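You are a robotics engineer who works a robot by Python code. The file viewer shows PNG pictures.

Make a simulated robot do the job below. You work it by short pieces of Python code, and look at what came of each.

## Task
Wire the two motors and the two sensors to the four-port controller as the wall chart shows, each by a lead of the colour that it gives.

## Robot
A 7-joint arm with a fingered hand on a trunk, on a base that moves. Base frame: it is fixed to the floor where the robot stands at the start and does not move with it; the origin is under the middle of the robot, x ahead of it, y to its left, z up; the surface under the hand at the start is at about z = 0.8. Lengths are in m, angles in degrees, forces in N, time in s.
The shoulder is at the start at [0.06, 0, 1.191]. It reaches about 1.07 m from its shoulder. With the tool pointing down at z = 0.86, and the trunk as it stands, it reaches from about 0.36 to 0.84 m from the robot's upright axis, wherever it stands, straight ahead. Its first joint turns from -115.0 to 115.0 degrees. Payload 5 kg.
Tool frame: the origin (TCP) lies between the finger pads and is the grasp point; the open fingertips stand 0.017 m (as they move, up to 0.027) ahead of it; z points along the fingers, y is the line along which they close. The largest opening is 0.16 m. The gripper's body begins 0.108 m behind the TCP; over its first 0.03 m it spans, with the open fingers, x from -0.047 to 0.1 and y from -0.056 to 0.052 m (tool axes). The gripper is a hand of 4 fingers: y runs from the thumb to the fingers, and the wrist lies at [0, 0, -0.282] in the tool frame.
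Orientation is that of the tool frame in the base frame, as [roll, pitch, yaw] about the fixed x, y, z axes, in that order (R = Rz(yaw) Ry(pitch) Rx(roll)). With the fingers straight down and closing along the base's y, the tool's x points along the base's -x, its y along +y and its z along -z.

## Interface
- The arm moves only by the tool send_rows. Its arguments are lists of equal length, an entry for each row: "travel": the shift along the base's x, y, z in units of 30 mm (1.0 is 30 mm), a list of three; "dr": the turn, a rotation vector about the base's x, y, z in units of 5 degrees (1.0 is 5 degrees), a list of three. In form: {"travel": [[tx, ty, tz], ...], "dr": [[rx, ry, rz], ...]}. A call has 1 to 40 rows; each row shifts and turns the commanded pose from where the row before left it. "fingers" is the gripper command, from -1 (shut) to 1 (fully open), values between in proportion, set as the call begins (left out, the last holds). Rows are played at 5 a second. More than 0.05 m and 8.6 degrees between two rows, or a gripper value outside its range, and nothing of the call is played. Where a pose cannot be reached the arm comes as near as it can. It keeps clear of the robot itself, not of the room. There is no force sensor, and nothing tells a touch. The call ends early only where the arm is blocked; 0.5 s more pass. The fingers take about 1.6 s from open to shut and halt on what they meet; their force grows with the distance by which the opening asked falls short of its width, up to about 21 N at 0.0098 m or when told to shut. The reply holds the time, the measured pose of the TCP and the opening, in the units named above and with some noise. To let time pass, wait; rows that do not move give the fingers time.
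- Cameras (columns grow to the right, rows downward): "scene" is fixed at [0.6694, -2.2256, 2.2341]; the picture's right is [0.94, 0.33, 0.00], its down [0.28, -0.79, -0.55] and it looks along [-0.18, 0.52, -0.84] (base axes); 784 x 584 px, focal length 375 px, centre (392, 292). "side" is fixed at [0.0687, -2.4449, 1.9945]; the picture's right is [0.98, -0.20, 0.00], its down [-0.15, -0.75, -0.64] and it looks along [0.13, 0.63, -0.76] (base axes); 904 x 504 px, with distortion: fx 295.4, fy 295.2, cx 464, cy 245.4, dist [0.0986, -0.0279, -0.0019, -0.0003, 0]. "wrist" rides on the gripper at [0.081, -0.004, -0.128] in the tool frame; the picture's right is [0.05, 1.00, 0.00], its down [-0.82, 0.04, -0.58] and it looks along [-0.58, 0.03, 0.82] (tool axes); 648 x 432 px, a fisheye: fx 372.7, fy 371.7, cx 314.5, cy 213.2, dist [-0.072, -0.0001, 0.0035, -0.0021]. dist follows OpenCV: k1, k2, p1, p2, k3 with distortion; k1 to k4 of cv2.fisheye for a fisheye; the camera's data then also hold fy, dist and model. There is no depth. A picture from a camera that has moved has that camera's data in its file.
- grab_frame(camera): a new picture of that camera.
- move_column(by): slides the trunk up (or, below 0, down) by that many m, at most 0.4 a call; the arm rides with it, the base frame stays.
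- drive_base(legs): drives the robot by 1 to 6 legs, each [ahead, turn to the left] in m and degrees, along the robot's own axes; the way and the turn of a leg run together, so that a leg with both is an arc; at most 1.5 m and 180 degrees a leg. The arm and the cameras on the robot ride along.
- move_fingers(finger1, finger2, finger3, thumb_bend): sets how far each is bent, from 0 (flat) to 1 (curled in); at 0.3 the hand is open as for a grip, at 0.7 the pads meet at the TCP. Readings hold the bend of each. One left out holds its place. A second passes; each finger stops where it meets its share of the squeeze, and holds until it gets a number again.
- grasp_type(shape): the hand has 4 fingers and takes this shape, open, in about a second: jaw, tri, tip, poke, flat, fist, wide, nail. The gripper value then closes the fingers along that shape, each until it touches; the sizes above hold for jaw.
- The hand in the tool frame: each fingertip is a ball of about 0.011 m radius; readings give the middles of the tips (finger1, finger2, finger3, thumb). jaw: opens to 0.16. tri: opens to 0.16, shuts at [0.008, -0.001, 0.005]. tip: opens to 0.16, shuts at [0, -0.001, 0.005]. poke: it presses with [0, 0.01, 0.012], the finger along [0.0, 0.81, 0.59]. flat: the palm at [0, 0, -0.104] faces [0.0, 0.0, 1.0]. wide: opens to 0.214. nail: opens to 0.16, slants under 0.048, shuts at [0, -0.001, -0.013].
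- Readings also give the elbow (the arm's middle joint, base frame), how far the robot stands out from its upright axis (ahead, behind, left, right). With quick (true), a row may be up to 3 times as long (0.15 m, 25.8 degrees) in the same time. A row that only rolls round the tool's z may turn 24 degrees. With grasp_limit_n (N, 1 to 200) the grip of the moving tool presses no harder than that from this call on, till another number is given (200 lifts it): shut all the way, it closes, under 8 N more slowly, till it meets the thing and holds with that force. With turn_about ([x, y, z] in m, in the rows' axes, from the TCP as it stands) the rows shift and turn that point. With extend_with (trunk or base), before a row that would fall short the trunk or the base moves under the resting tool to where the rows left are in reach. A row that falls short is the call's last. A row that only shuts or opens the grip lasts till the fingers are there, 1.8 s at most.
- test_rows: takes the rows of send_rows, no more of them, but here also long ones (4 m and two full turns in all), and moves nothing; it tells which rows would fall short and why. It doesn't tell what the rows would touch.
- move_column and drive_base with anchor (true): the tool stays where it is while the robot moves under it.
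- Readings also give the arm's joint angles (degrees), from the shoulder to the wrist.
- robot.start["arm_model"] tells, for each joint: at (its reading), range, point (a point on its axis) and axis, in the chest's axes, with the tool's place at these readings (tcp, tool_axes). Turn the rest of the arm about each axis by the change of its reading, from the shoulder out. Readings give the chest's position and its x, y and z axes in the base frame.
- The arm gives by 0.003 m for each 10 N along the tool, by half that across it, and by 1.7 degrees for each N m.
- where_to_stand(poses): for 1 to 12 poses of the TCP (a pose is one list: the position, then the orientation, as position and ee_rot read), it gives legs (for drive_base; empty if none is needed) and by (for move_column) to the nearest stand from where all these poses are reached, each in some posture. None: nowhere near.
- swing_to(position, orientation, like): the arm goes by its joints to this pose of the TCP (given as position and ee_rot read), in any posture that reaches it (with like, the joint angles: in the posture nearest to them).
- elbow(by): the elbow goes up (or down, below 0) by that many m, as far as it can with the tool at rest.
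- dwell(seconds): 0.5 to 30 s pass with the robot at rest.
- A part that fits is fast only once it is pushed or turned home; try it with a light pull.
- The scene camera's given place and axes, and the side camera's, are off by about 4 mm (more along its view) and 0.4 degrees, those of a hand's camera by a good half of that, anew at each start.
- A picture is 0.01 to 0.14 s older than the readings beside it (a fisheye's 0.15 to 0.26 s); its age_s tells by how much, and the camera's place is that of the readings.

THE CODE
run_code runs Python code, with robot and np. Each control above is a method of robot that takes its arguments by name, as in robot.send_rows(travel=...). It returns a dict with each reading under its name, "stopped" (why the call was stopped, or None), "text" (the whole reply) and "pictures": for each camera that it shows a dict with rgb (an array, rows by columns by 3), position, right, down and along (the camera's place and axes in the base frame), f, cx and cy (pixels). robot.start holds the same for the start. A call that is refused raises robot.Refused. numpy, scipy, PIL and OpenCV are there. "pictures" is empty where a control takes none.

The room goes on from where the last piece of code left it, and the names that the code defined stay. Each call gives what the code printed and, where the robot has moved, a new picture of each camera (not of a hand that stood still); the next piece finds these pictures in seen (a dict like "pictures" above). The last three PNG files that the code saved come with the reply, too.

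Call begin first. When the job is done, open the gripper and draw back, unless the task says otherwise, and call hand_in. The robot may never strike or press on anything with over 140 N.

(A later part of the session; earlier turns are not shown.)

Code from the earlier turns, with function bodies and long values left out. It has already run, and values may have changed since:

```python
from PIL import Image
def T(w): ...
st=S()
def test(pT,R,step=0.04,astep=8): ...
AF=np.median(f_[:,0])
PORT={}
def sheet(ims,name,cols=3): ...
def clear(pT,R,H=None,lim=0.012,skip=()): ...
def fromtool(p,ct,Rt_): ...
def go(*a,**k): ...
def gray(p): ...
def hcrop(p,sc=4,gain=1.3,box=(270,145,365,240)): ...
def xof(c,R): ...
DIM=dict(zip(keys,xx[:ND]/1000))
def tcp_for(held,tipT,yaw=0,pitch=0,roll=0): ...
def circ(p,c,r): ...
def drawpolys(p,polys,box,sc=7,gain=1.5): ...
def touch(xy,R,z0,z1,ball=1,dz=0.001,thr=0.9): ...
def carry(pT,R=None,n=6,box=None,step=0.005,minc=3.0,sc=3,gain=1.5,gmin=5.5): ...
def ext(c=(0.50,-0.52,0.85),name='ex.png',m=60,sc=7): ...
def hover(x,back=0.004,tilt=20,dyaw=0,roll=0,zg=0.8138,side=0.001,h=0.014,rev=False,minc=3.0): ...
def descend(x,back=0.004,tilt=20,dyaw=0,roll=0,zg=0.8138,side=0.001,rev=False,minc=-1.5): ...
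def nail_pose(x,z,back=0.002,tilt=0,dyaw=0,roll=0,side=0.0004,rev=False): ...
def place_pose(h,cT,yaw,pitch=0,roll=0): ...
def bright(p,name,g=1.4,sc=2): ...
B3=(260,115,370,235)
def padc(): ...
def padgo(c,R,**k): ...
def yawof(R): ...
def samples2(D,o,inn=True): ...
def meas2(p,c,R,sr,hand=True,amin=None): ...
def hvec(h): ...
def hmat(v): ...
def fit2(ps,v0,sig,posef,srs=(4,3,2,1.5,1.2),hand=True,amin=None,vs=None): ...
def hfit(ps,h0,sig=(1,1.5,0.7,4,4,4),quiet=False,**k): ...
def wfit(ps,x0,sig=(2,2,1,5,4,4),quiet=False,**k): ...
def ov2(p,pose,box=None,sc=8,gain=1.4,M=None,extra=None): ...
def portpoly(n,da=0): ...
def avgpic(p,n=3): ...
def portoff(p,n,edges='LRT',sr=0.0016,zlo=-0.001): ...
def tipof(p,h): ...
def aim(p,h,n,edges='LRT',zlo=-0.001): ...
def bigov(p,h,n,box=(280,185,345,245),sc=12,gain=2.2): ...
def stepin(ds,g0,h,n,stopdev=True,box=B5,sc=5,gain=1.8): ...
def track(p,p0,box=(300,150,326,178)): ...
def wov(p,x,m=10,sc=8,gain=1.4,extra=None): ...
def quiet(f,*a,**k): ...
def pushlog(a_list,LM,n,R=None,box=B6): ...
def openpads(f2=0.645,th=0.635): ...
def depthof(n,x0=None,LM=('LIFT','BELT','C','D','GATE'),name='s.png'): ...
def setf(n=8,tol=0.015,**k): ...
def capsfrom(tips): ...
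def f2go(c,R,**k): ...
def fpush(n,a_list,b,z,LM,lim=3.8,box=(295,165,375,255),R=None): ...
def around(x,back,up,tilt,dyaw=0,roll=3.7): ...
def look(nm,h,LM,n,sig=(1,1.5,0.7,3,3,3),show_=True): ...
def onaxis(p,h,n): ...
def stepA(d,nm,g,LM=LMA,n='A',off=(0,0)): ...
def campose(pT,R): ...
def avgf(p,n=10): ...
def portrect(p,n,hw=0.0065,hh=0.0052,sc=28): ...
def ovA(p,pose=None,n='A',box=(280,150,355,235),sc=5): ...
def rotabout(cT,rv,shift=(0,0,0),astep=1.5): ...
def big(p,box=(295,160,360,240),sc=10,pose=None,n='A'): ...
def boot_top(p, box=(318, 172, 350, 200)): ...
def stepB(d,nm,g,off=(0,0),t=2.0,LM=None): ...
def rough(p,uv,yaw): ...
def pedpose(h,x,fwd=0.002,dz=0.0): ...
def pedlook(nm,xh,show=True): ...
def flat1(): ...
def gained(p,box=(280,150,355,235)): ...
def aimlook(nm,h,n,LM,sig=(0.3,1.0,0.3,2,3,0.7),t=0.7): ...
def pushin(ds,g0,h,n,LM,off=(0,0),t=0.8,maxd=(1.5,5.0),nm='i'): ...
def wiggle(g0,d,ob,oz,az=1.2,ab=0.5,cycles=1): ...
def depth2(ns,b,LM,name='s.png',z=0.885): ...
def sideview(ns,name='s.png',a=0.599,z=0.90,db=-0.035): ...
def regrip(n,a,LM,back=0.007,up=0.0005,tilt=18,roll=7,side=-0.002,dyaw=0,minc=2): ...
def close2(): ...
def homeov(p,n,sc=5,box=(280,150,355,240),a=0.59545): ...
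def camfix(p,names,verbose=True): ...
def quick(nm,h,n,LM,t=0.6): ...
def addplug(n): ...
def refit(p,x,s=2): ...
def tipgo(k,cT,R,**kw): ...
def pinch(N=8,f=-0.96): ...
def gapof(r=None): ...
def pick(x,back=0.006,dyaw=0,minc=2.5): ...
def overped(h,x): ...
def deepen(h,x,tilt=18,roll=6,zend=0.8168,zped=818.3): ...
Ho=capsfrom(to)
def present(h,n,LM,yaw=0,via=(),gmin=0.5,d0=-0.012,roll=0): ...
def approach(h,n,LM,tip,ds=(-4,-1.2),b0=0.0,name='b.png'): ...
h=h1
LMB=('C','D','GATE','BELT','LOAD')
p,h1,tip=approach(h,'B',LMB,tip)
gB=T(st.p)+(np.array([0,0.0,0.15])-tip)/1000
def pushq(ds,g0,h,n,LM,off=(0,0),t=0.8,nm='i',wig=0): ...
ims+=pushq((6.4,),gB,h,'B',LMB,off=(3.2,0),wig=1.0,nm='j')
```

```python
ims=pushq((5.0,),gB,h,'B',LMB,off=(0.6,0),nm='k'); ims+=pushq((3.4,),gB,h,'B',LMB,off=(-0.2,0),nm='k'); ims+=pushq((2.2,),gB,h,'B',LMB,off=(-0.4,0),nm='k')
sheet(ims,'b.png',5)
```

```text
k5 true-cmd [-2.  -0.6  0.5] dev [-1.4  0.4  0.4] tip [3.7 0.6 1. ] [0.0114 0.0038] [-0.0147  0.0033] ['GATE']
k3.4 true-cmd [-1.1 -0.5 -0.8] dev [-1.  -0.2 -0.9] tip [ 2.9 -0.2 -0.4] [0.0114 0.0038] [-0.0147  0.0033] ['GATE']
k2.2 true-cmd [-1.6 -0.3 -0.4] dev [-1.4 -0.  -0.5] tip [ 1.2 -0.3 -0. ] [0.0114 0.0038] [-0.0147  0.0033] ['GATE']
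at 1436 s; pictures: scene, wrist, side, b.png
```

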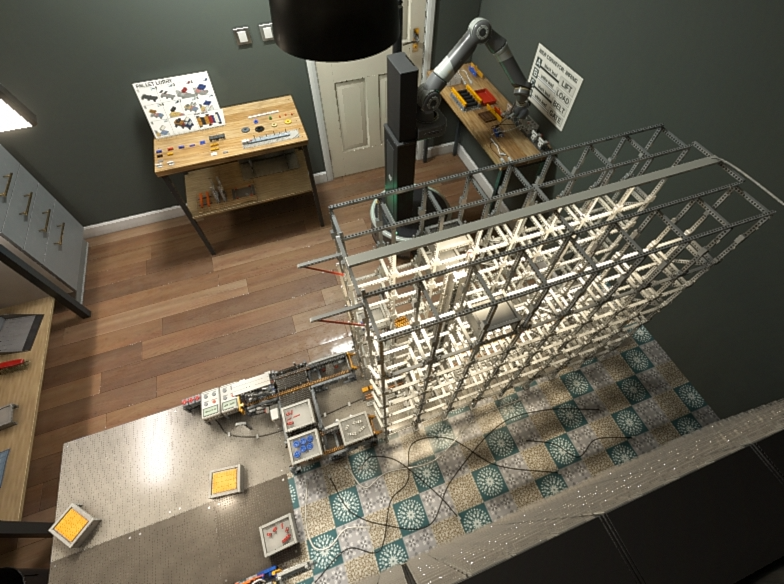

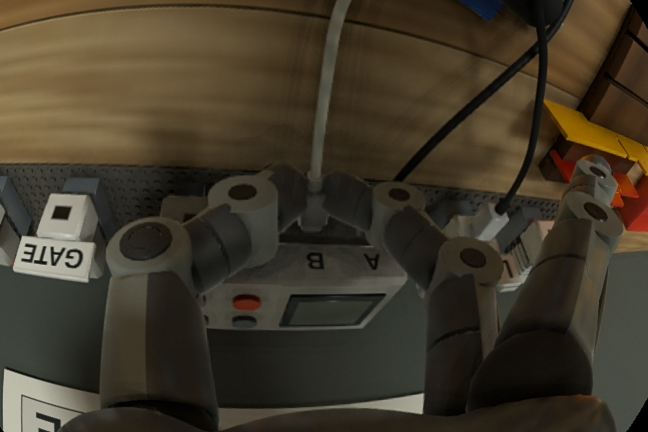

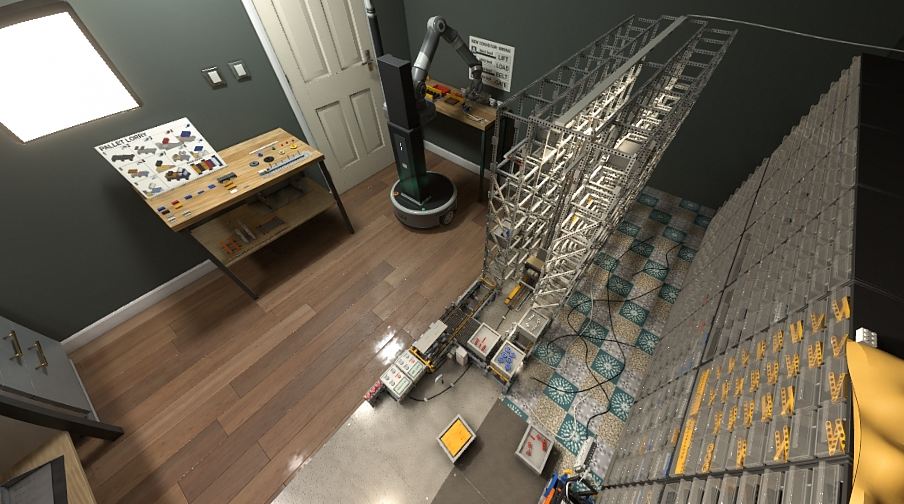

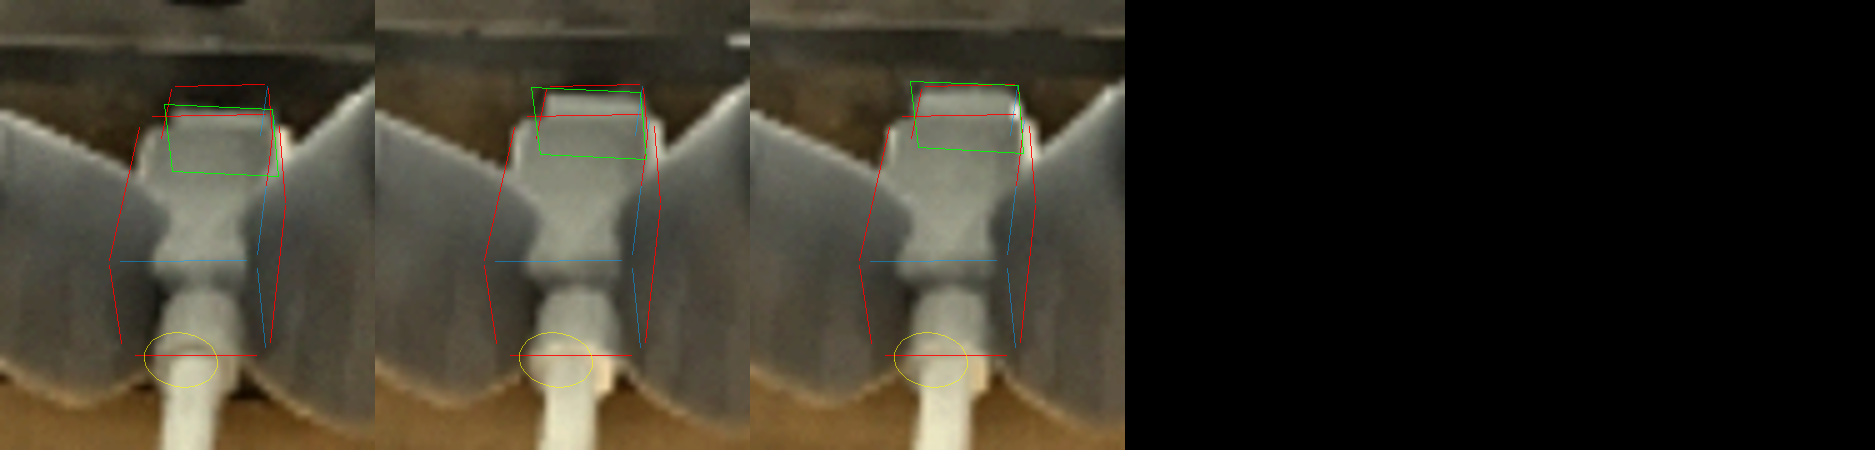

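```python
go(gB+[-0.004,-0.0008,0],step=0.001); go(gB+[-0.012,-0.002,0],step=0.002)
v=hvec(h); v[4]=-1.0; v[1]=-0.3; h=hmat(v)
g,R=tcp_for(h,PORT['C']+[-0.011,0,0])
ims=carry(g,R,n=2,box=B3,gmin=0.5,minc=2)
p,h1,tip=aimlook('l0',h,'C',('C','B','GATE','BELT','LOAD'),sig=(0.6,1.0,0.2,3,1.0,0.7))
H=capsfrom(st.last['fingertips'])
for d in (0,0.003,0.0055):
    g,R=tcp_for(h1,PORT['C']+[d,0,0]); print(d,clear(g,R,H,lim=0.008))
sheet([hcrop(gained(p),7,1.0,(280,160,355,250)),aimlook.im],'a.png',2)
```

```text
clear {'f3/LIFTlab': 6.9}
gaps [np.float64(2.1), np.float64(2.1)] [0.0004 0.0114 0.0038] [ 0.0005 -0.0147  0.0033]
l0 true-cmd [-1.59 -0.19 -0.37] h [ -7.2  -0.5   6.2 -18.4  -2.2  -6.1] tip [-13.23  -0.71  -0.86] ypr [-1.  -0.7 -0. ] port {'L': (0.01, 105), 'R': (-0.02, 172), 'T': (0.07, 113)}
0 {'f3/LIFTlab': -1.8, 'f3/LIFTbody': 7.1}
0.003 {'f3/LIFTlab': -4.7, 'f3/LIFTbody': 4.8}
0.0055 {'th/ctrl': 7.7, 'f3/LIFTlab': -7.1, 'f3/LIFTbody': 3.2}
at 1442 s; pictures: scene, wrist, side, a.png
```

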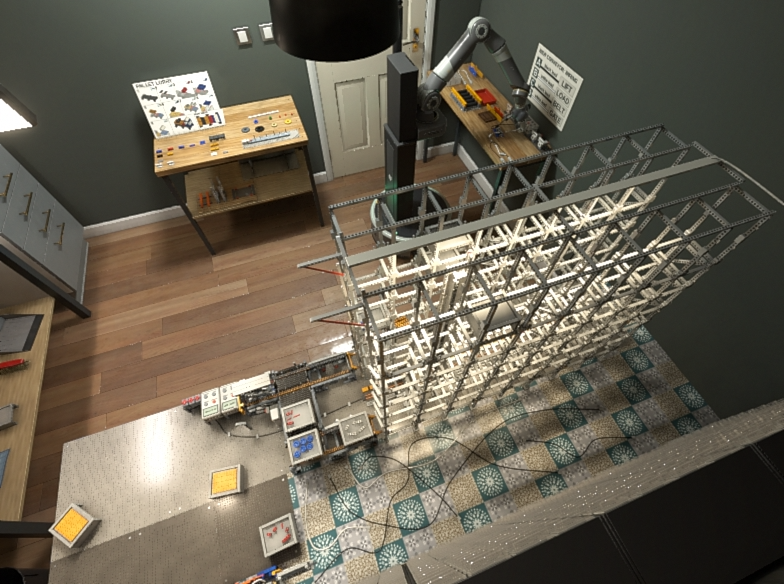

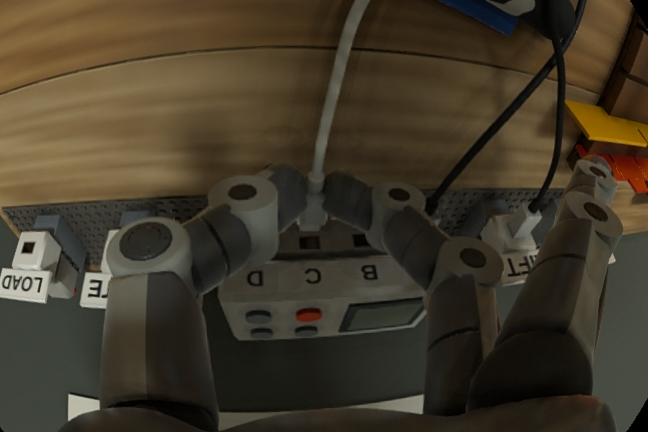

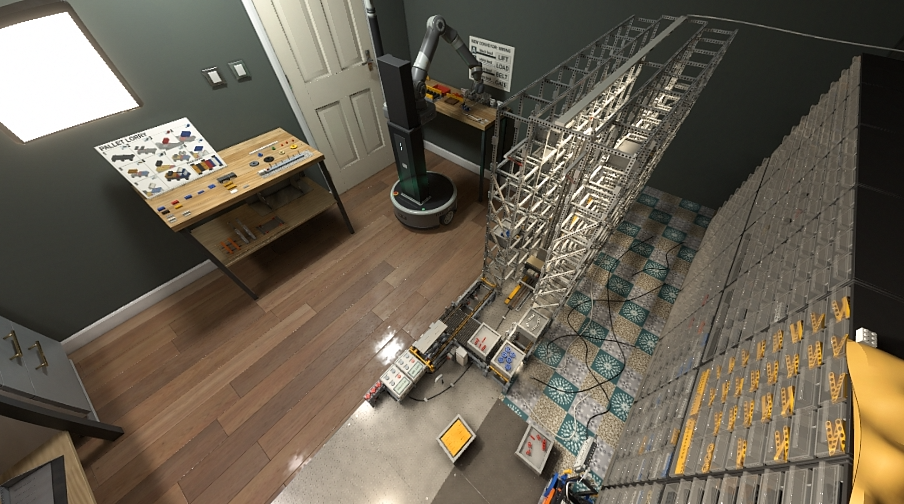

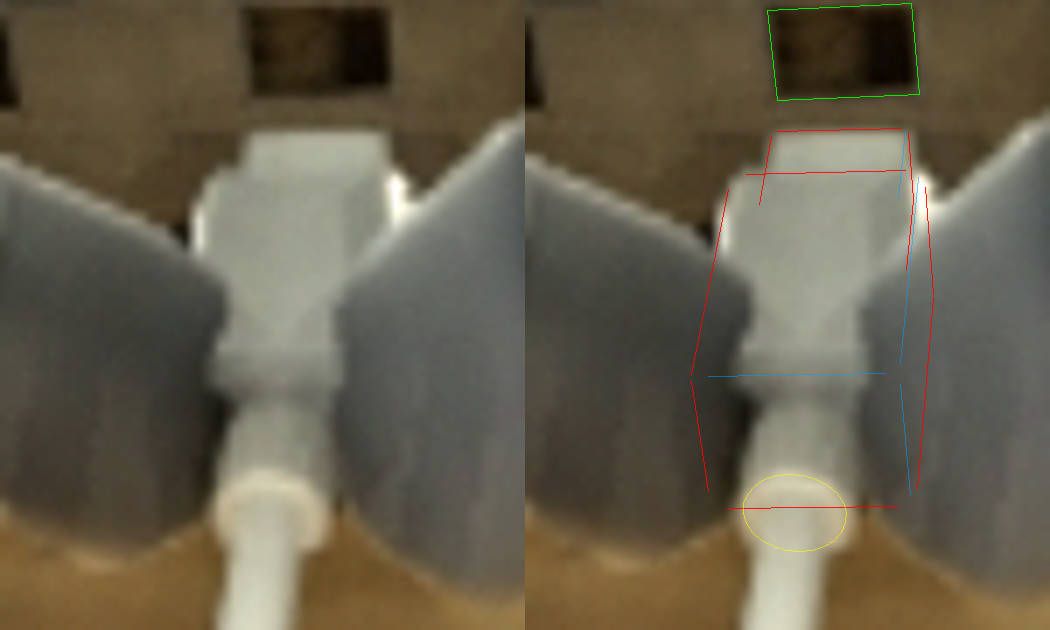

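```python
h=h1
for n in ('D','GATE','LOAD'):
    for d in (0.003,0.0055):
        g,R=tcp_for(h,PORT[n]+[d,0,0]); print(n,d,clear(g,R,H,lim=0.009))
    for a in (591.5,):
        c,Rh=around(np.array([a,PORT[n][1]*1000,PORT[n][2]*1000,0,0,0]),0.006,0,18,roll=47); c[1]=PORT[n][1]
        g=c-T(Rh@np.array([0,0.0015,0.0038])); print('  diag',clear(g,Rh,Ho,lim=0.009),test(g,Rh)[:60])
```

```text
D 0.003 {'f3/ctrl': 8.7, 'f3/LIFTlab': -0.3}
D 0.0055 {'f3/ctrl': 7.8, 'th/ctrl': 7.7, 'f3/LIFTlab': -1.5}
  diag {'th/ctrl': 8.2} every row is in reach
fingertips at the last pose, as now be
GATE 0.003 {'f3/ctrl': -1.7}
GATE 0.0055 {'f3/ctrl': -2.9, 'f3/buttons': 7.2, 'th/GATE': 7.7}
  diag {'th/GATE': 8.2} every row is in reach
fingertips at the last pose, as now be
LOAD 0.003 {'f3/ctrl': -0.4, 'f3/GATElab': 8.6}
LOAD 0.0055 {'f3/ctrl': -1.5, 'f3/GATElab': 7.5, 'th/LOAD': 7.7}
  diag {'th/LOAD': 8.2} every row is in reach
fingertips at the last pose, as now be
at 1442 s; pictures: scene, wrist, side
```

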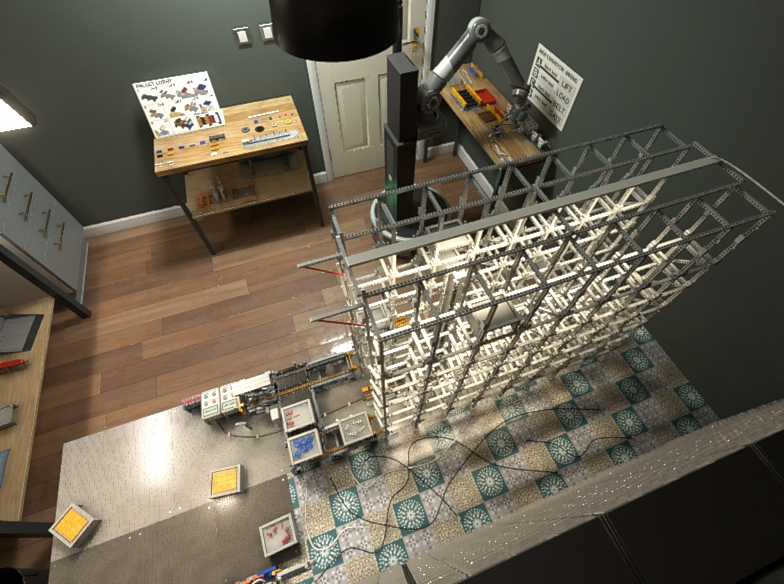

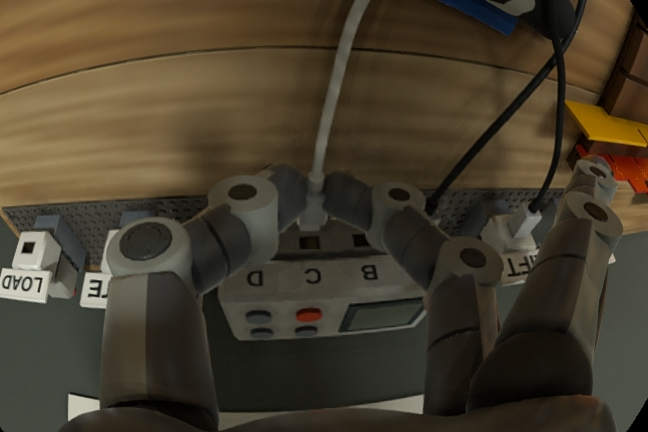

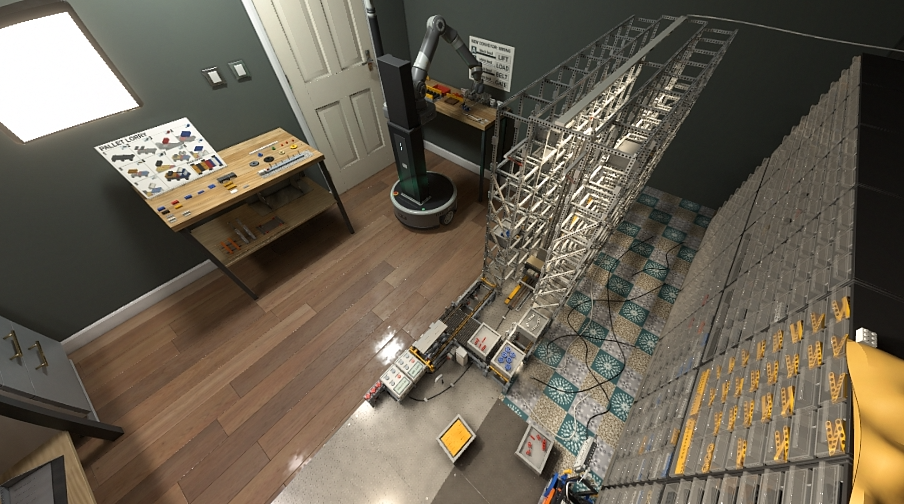

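```python
for yw,rl,pt in ((1,1.5,0),(1.5,1.5,1.5),(0,0,5),(0,1,8)):
    g,R=tcp_for(h,PORT['D']+[0.0055,0,0],yaw=yw,roll=rl,pitch=pt); print(yw,rl,pt,clear(g,R,H,lim=0.009))
g,R=tcp_for(h,PORT['D']+[-0.011,0,0],yaw=1.2,roll=1.5,pitch=1.0)
ims=carry(g,R,n=2,box=B3,gmin=0.5,minc=2)
LMD=('B','C','GATE','BELT','LOAD')
p,h1,tip=aimlook('l0',h,'D',LMD+('D',),sig=(0.3,1.0,0.2,2,1.0,0.5))
p,h1,tip=approach(h,'D',LMD,tip)
```

```text
1 1.5 0 {'th/ctrl': 7.4, 'f3/LIFTlab': 1.4}
1.5 1.5 1.5 {'th/ctrl': 7.2, 'f3/LIFTlab': 2.6}
0 0 5 {'f3/ctrl': 8.6, 'th/ctrl': 7.5, 'f3/LIFTlab': 0.3}
0 1 8 {'th/ctrl': 7.2, 'f3/LIFTlab': 2.6}
clear {'f3/LIFTlab': 6.9}
gaps [np.float64(2.1), np.float64(2.1)] [0.0004 0.0114 0.0038] [ 0.0005 -0.0147  0.0033]
l0 true-cmd [-0.91 -0.7   0.08] h [ -7.2  -0.2   6.2 -18.1  -3.5  -6.1] tip [-11.96  -0.93   0.12] ypr [-0.3  1.1  1.5] port {'L': (-0.02, 119), 'R': (0.17, 142), 'T': (0.04, 90)}
l-4 true-cmd [-0.7  -0.14 -0.7 ] h [ -7.3  -0.5   6.2 -18.6  -2.8  -6. ] tip [-3.73  0.79 -0.82] ypr [0.9 0.6 1.4] port {'L': (-0.29, 107), 'R': (-0.43, 37), 'T': (-0.1, 67)}
l-1.2 true-cmd [-0.56 -0.55 -0.38] h [ -7.2  -0.4   6.2 -18.2  -3.1  -6.1] tip [-1.16 -0.44  0.48] ypr [0.6 0.9 1.5] port {'L': (1.13, 15), 'R': (-1.6, 2), 'T': (0.02, 38)}
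at 1448 s; pictures: scene, wrist, side, b.png
```

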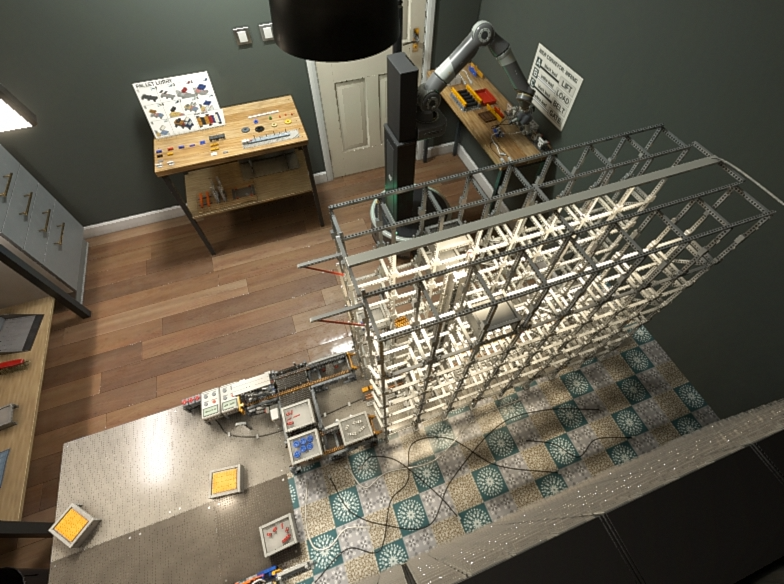

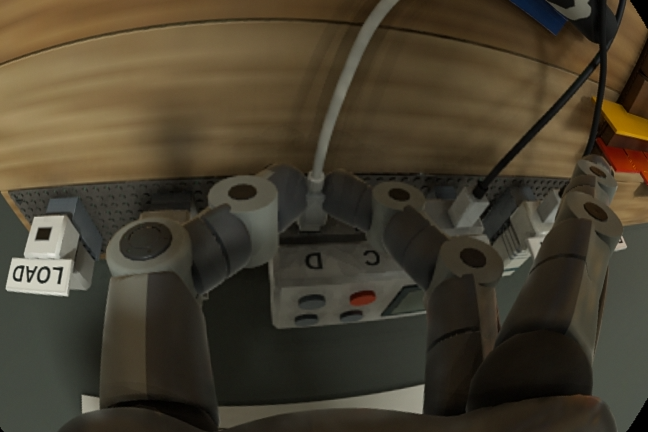

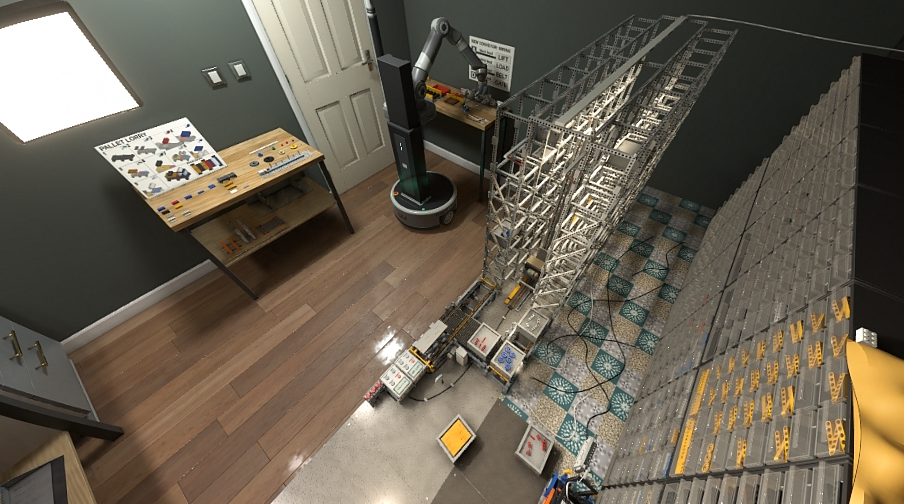

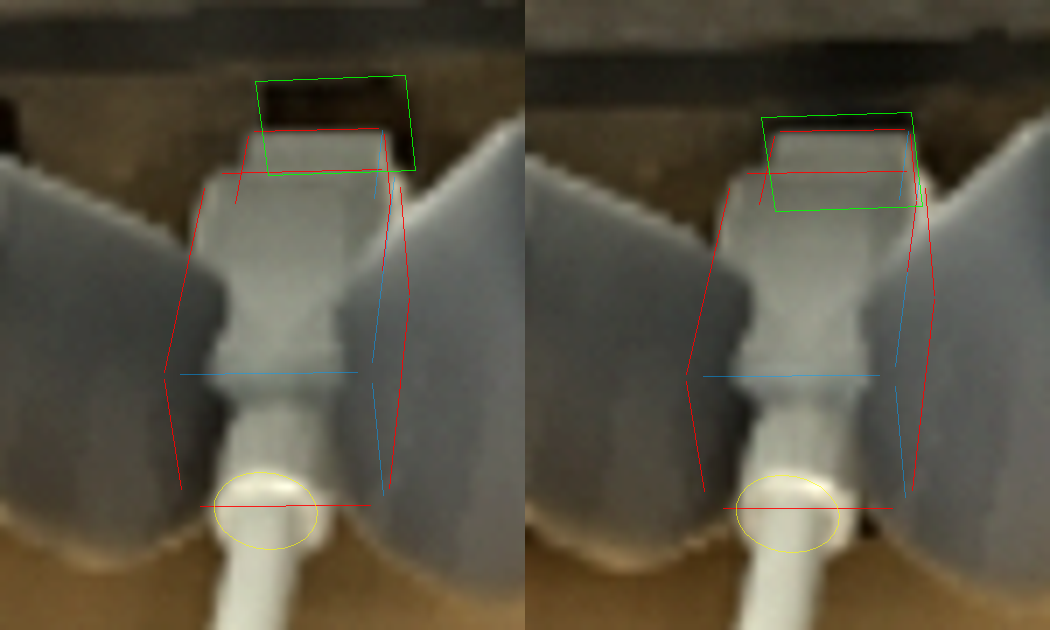

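```python
h=h1; gD=T(st.p)+(np.array([0,-0.1,0.2])-tip)/1000
ims=pushq((1.2,2.6,4.0,5.2,6.2),gD,h,'D',LMD); sheet(ims,'c.png',5)
```

```text
i1.2 true-cmd [-1.  -1.4 -1.2] dev [-0.9 -1.2 -1.3] tip [ 0.8 -0.9 -0.6] [0.0114 0.0038] [-0.0147  0.0033] ['LOAD']
i2.6 true-cmd [-1.  -0.9 -1. ] dev [-0.8 -0.5 -1.1] tip [ 2.1 -0.5 -0.4] [0.0114 0.0038] [-0.0147  0.0033] ['LOAD']
i4 true-cmd [-2.1 -1.1 -0.8] dev [-2.2 -1.1 -0.9] tip [ 2.4 -0.7 -0.3] [0.0114 0.0038] [-0.0147  0.0033] ['LOAD']
i5.2 true-cmd [-2.4 -1.1 -1.2] dev [-2.5 -0.7 -1.8] tip [ 3.4 -0.6 -0.6] [0.0114 0.0038] [-0.0147  0.0033] ['LOAD']
i6.2 true-cmd [-1.9 -0.5 -0.2] dev [-1.6 -0.6  0.2] tip [ 4.9 -0.1  0.4] [0.0114 0.0038] [-0.0147  0.0033] ['LOAD']
at 1455 s; pictures: scene, wrist, side, c.png
```

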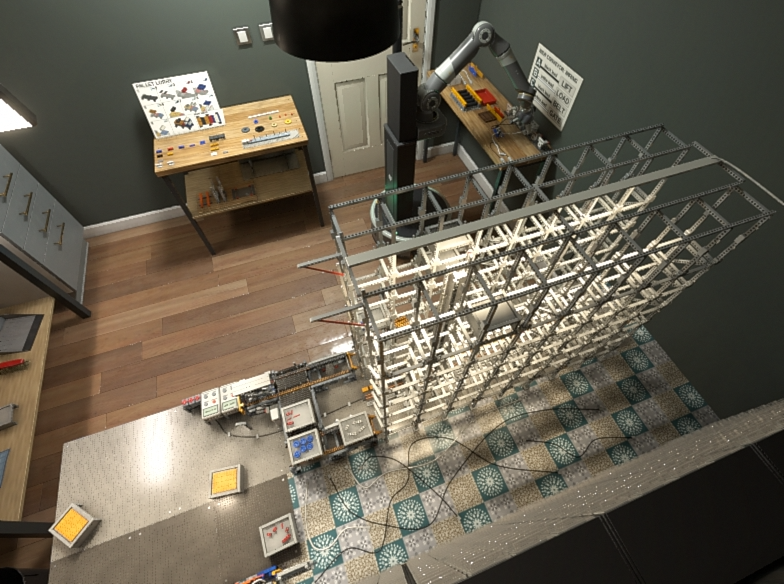

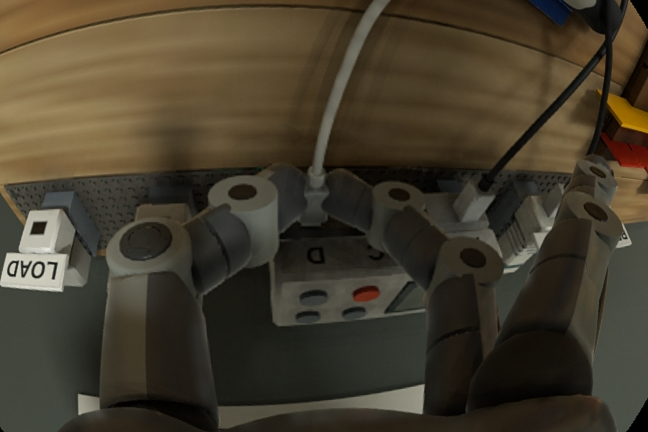

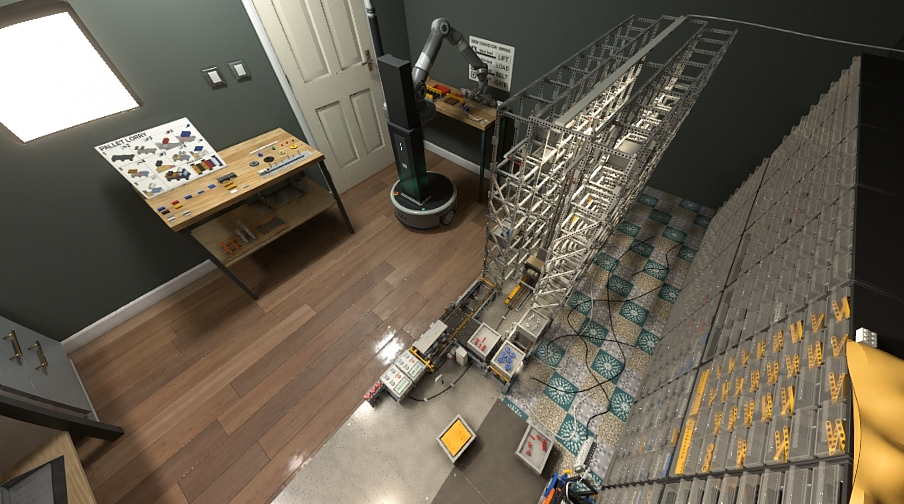

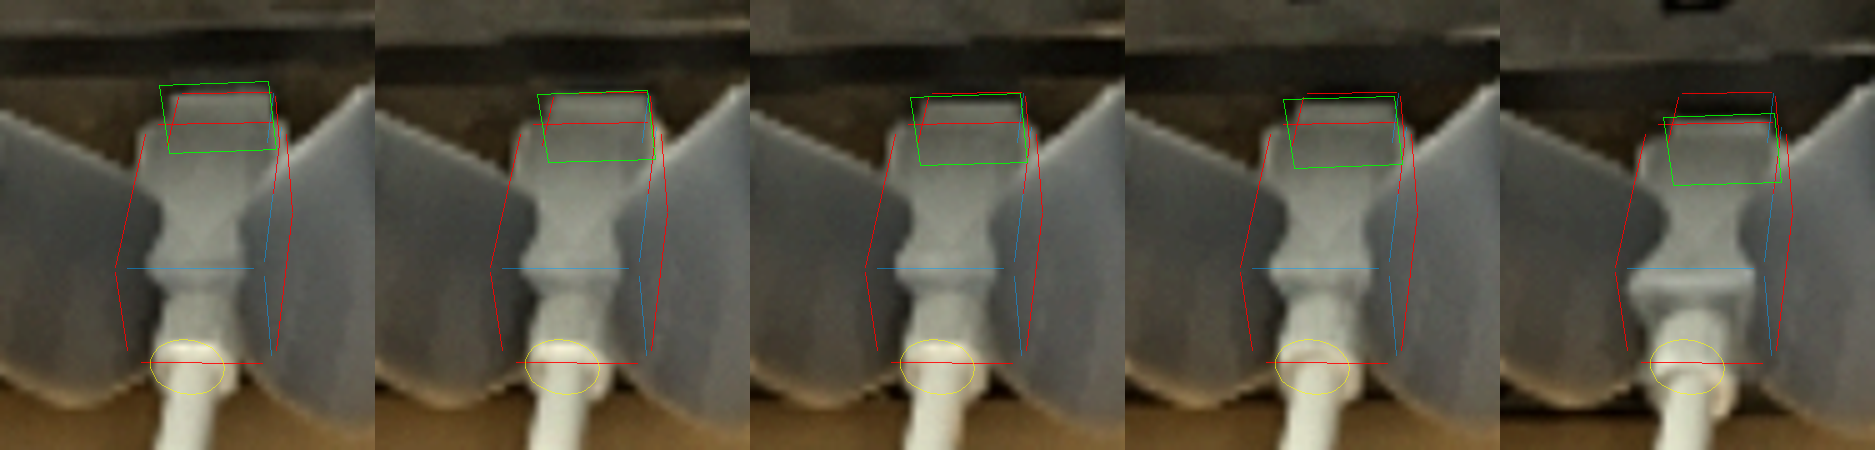

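```python
p=avgpic(pushq.p,2); v=hvec(h); v[0]+=2.2; v[2]-=0.7
h=hfit([gained(p)],hmat(v),sig=(0.8,1.0,0.4,2,2,0.7),amin=AF-0.001); print('tip',np.round((tipof(p,h)-PORT['D'])*1000,2),np.round(xof(*fromtool(p,*h))[3:],1))
ims=[ov2(gained(p),fromtool(p,*h),box=(280,160,355,250),sc=5,gain=1.0,extra=[portpoly('D')])]
ims+=pushq((6.5,),gD,h,'D',LMD,off=(0.3,0),wig=1.0,nm='j'); ims+=pushq((6.9,),gD,h,'D',LMD,off=(0.6,-0.3),wig=1.0,nm='j')
print(clear(T(pushq.p['tcp']),pushq.p['Rt'],H,lim=0.008)); sheet(ims,'a.png',5)
```

```text
hand xyz,pitch,yaw,roll [ -4.99  -0.19   5.5  -17.92  -2.39  -6.02] sd [0.32 0.12 0.38 1.01 0.61 0.69] n 14 med 0.1
tip [2.61 0.18 0.44] [1.2 1.3 1.5]
j6.5 true-cmd [-1.9 -0.3  0.6] dev [-2.2 -0.  -0.2] tip [2.9 0.7 1.3] [0.0114 0.0038] [-0.0147  0.0033] ['LOAD']
j6.9 true-cmd [-2.3 -0.  -0.5] dev [-2.3 -0.2 -0.4] tip [ 2.9  1.3 -0.1] [0.0114 0.0038] [-0.0147  0.0033] ['LOAD']
{'th/ctrl': 7.5, 'f3/LIFTlab': 1.2}
at 1461 s; pictures: scene, wrist, side, a.png
```

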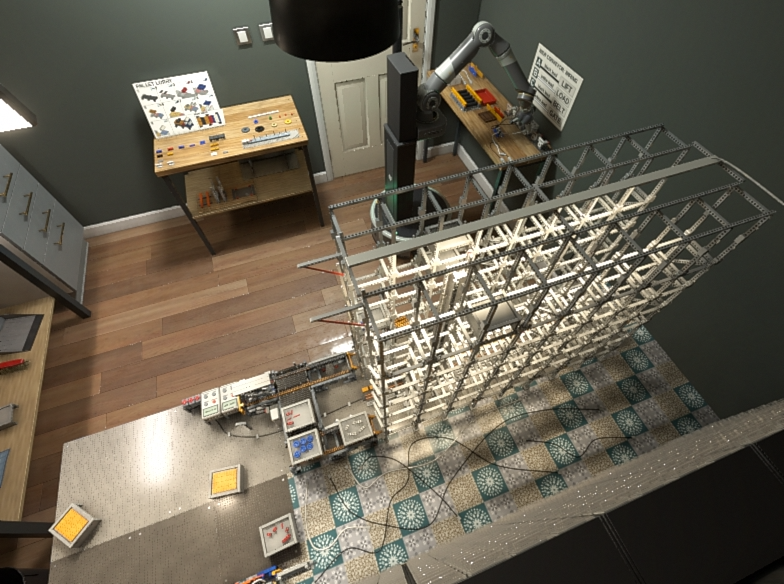

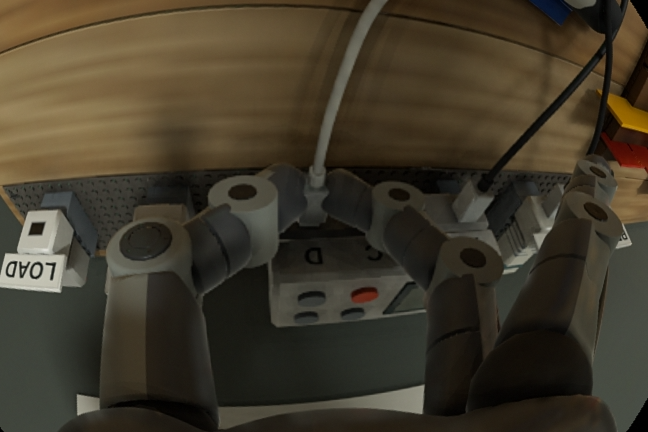

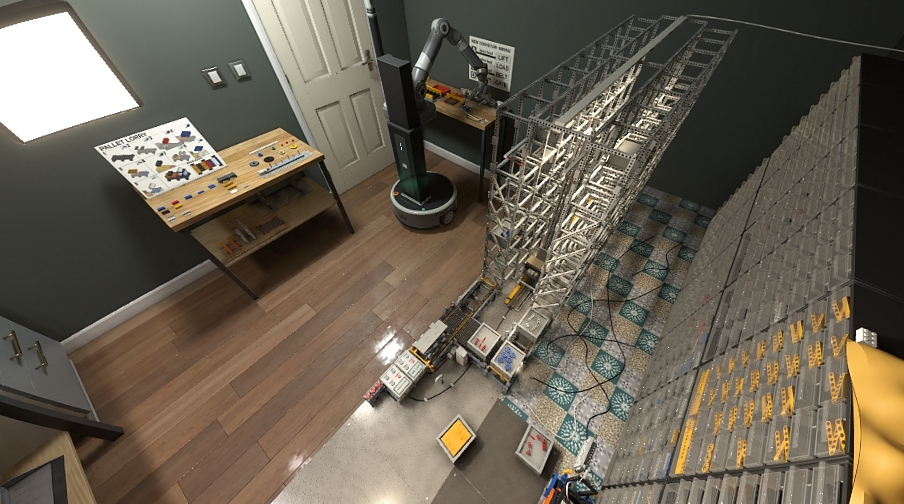

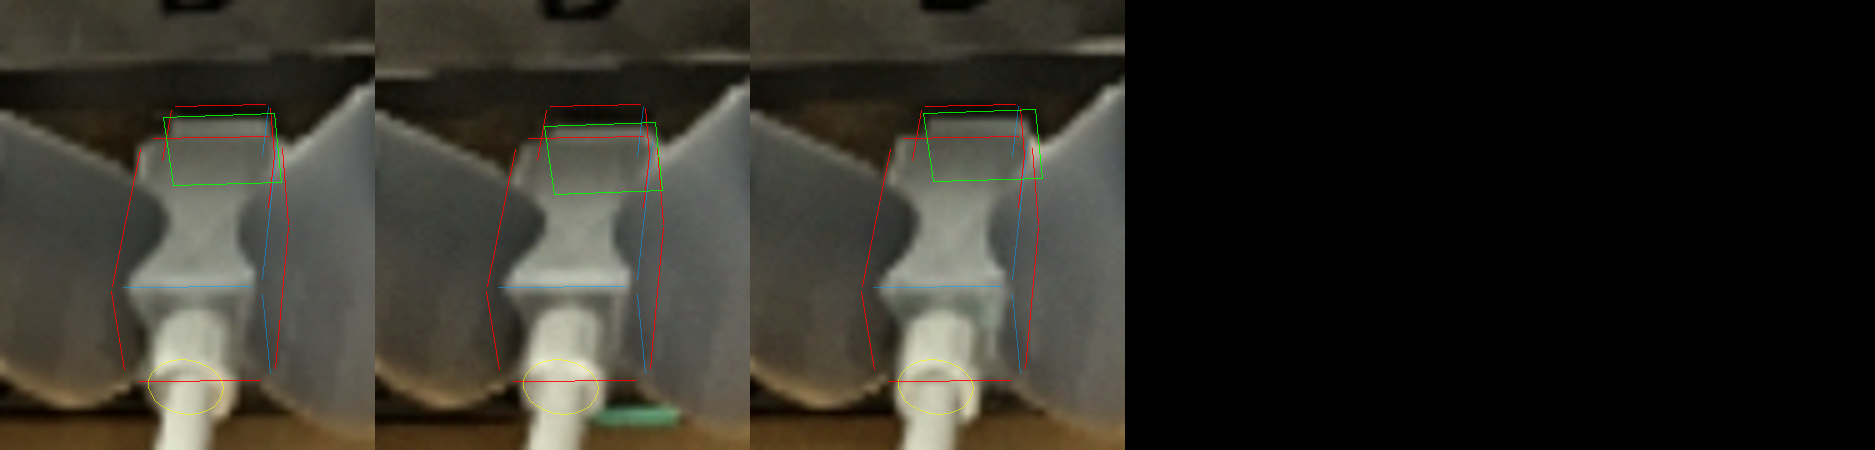

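```python
import inspect
print(np.round((T(st.p)-gD)*1000,2), st.last['bend'], gapof())
p=quick('now',h,'D',LMD)
im=ov2(gained(p),fromtool(p,*h),box=(270,140,370,260),sc=6,gain=1.0,extra=[portpoly('D')])
sheet([im,Image.fromarray(gained(p)['rgb'].astype(np.uint8))],'a.png',2)
```

```text
[ 6.9  0.6 -0.3] [0.0, 0.7, 0.0, 0.68] 2.1
now true-cmd [-2.2  0.  -0.6] dev [-2.2 -0.1 -0.4] tip [ 3.   1.3 -0.2] [0.0114 0.0038] [-0.0147  0.0033] ['LOAD']
at 1461 s; pictures: scene, wrist, side, a.png
```

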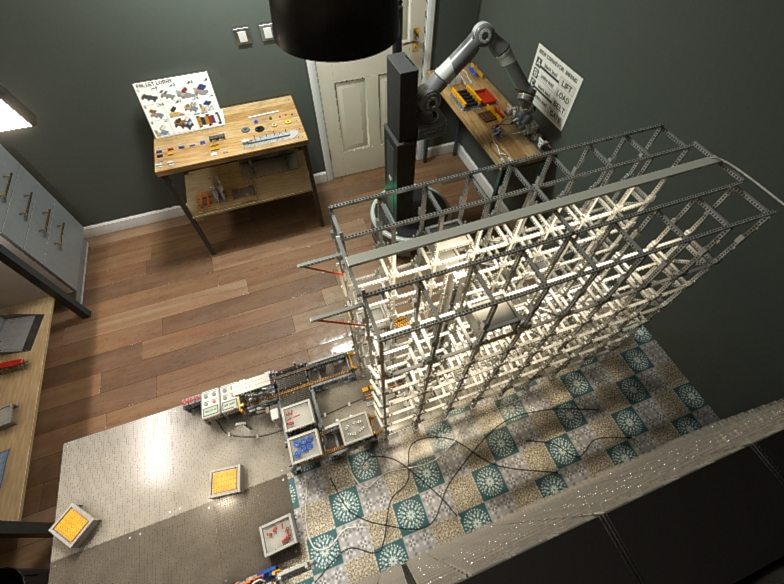

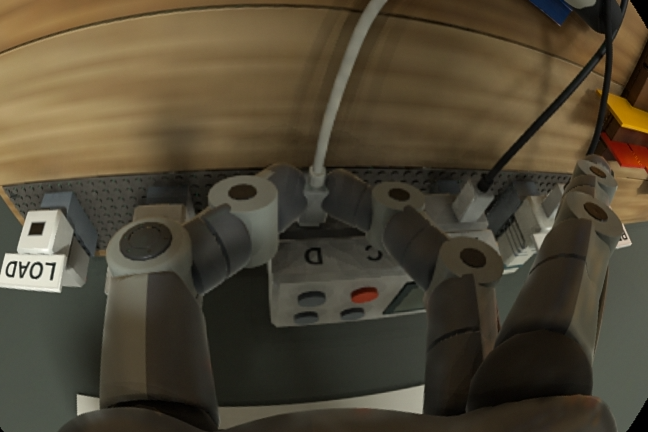

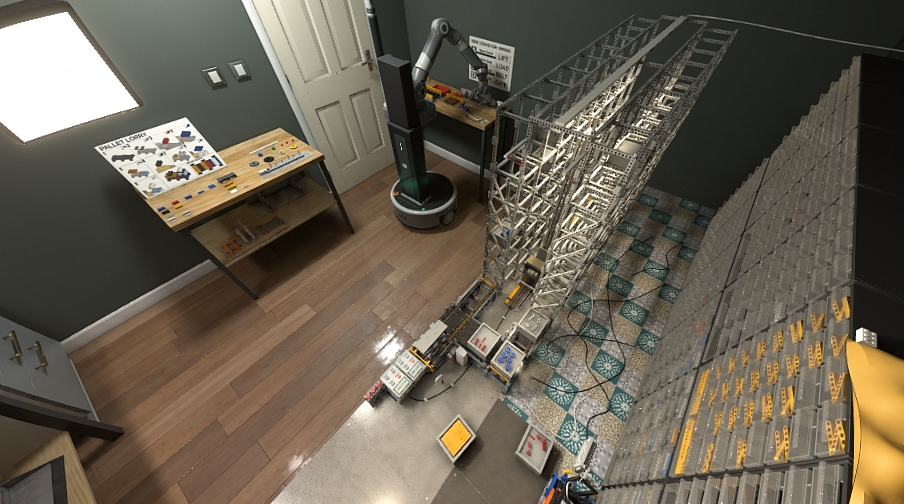

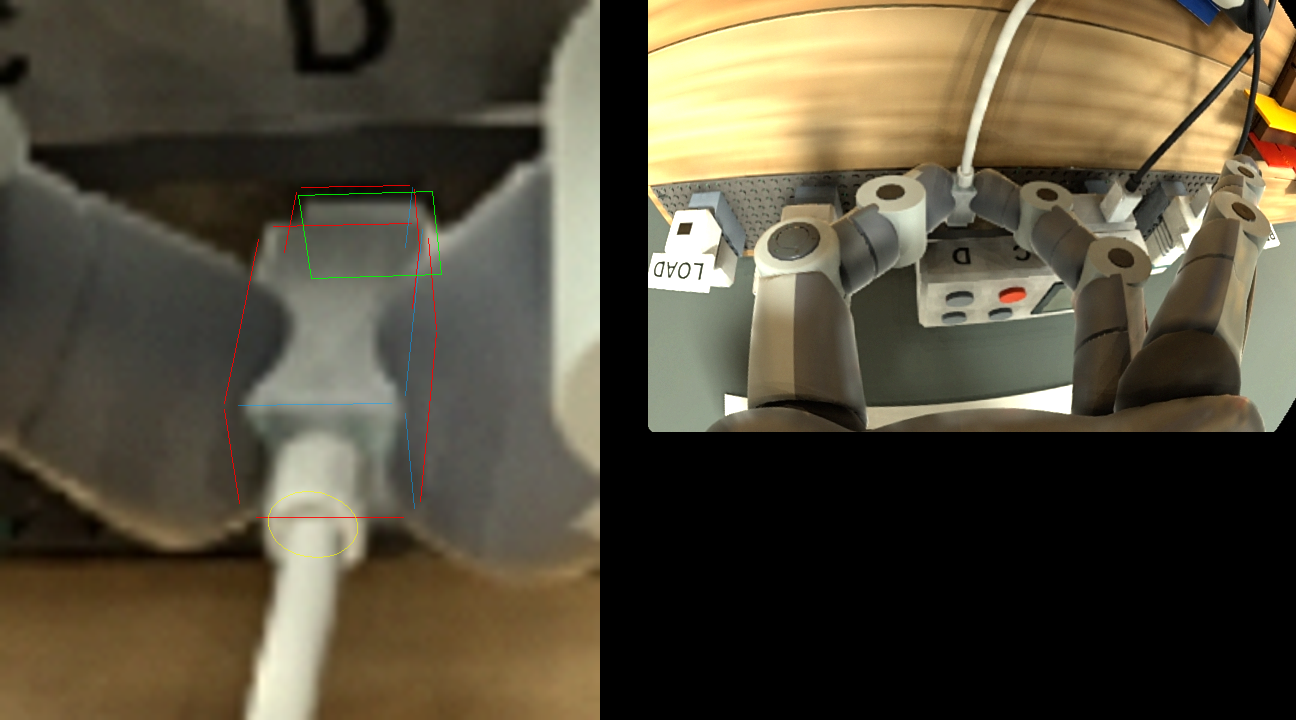

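```python
ims=pushq([5.5,4.5,3.8],gD,h,'D',LMD,off=(0.6,-0.3))
sheet(ims,'b.png',3)
```

```text
i5.5 true-cmd [-1.3 -0.8 -0.7] dev [-1.3 -0.8 -0.8] tip [ 2.4  0.5 -0.4] [0.0114 0.0038] [-0.0147  0.0033] ['LOAD']
i4.5 true-cmd [-1.7 -0.5 -0.4] dev [-1.7 -0.3 -0.8] tip [ 1.1  0.8 -0. ] [0.0114 0.0038] [-0.0147  0.0033] ['LOAD']
i3.8 true-cmd [-0.9 -0.5 -0.4] dev [-1.  -0.2 -0.7] tip [ 1.2  0.8 -0. ] [0.0114 0.0038] [-0.0147  0.0033] ['LOAD']
at 1465 s; pictures: scene, wrist, side, b.png
```

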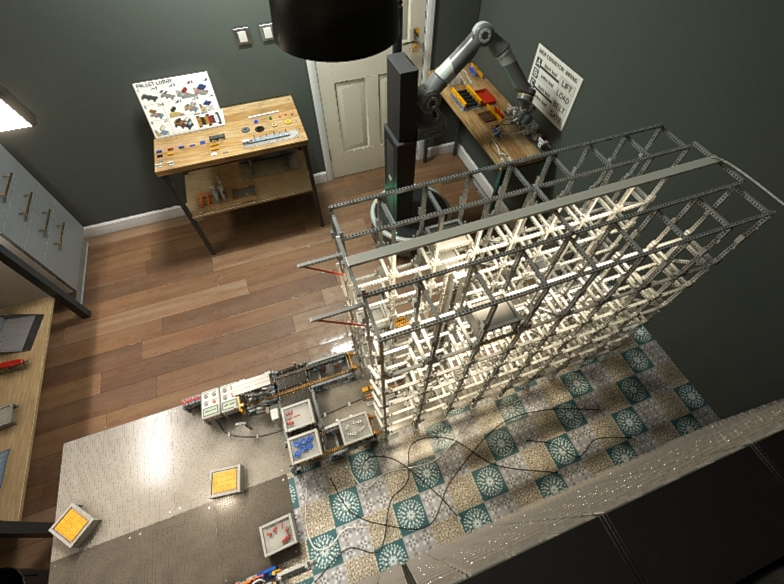

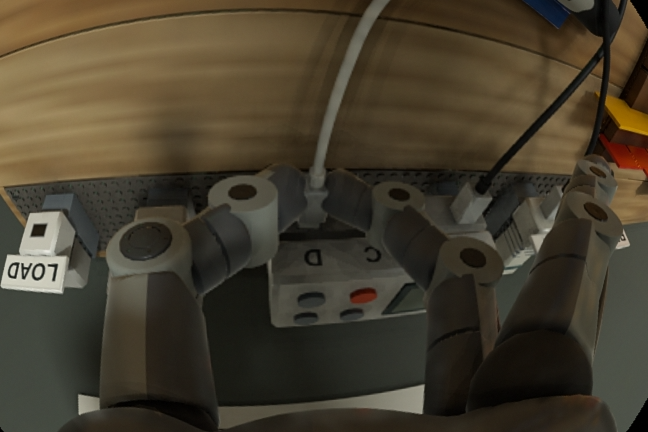

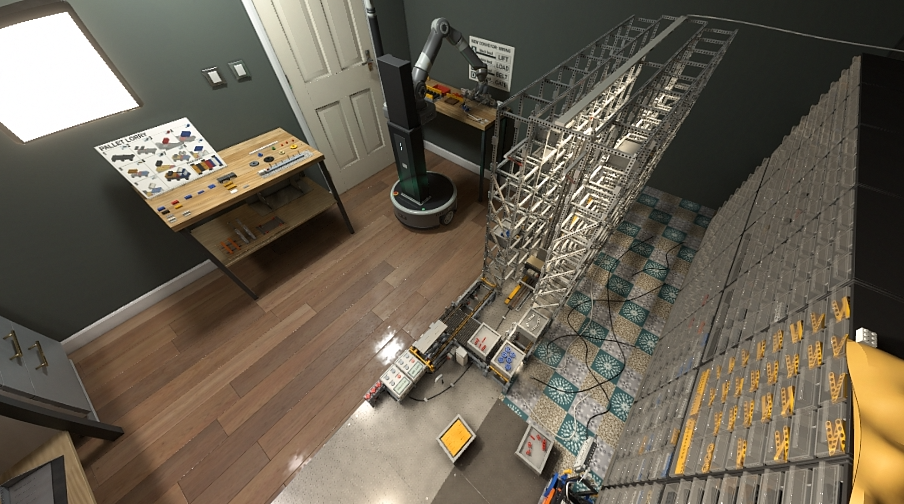

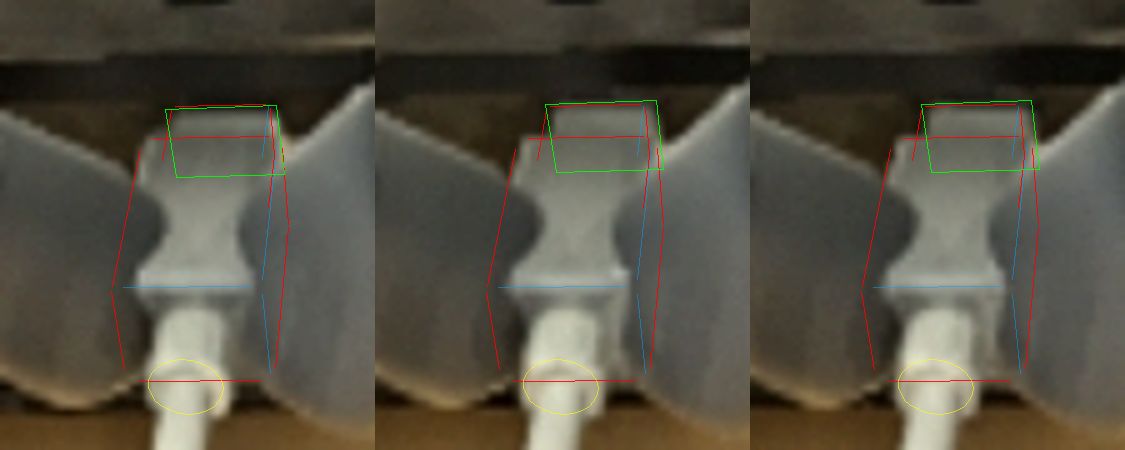

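```python
go(gD+np.array([1.0,0.3,-0.3])/1000,step=0.001)
p,h1,tip=aimlook('l0',h,'D',LMD,sig=(0.6,1.0,0.5,3,3,1.5))
im1=aimlook.im
print(LMD, PORT['D'], PORT['B'], DIM)
q=gained(p)
sheet([im1,hcrop(q,7,1.0,(280,160,355,250))],'a.png',2)
```

```text
l0 true-cmd [-1.05 -1.23 -0.59] h [ -4.9  -0.3   5.5 -19.9  -3.   -5.9] tip [-1.85 -0.43 -0.94] ypr [ 0.9 -0.7  1.5] port {'L': (-0.34, 54), 'R': (-0.29, 74), 'T': (-0.28, 71)}
('B', 'C', 'GATE', 'BELT', 'LOAD') [ 0.60627303 -0.45342671  0.83692731] [ 0.60627303 -0.397557    0.83678609] {'L': 0.0217, 'W': np.float64(0.012799091533018774), 'H': np.float64(0.011075877361825743), 'l': 0.0081, 'w': np.float64(0.009308691072152991), 'h': 0.0062, 'r': np.float64(0.0012113528574884099), 'rn': np.float64(0.0004), 'oz': 0.0}
at 1467 s; pictures: scene, wrist, side, a.png
```

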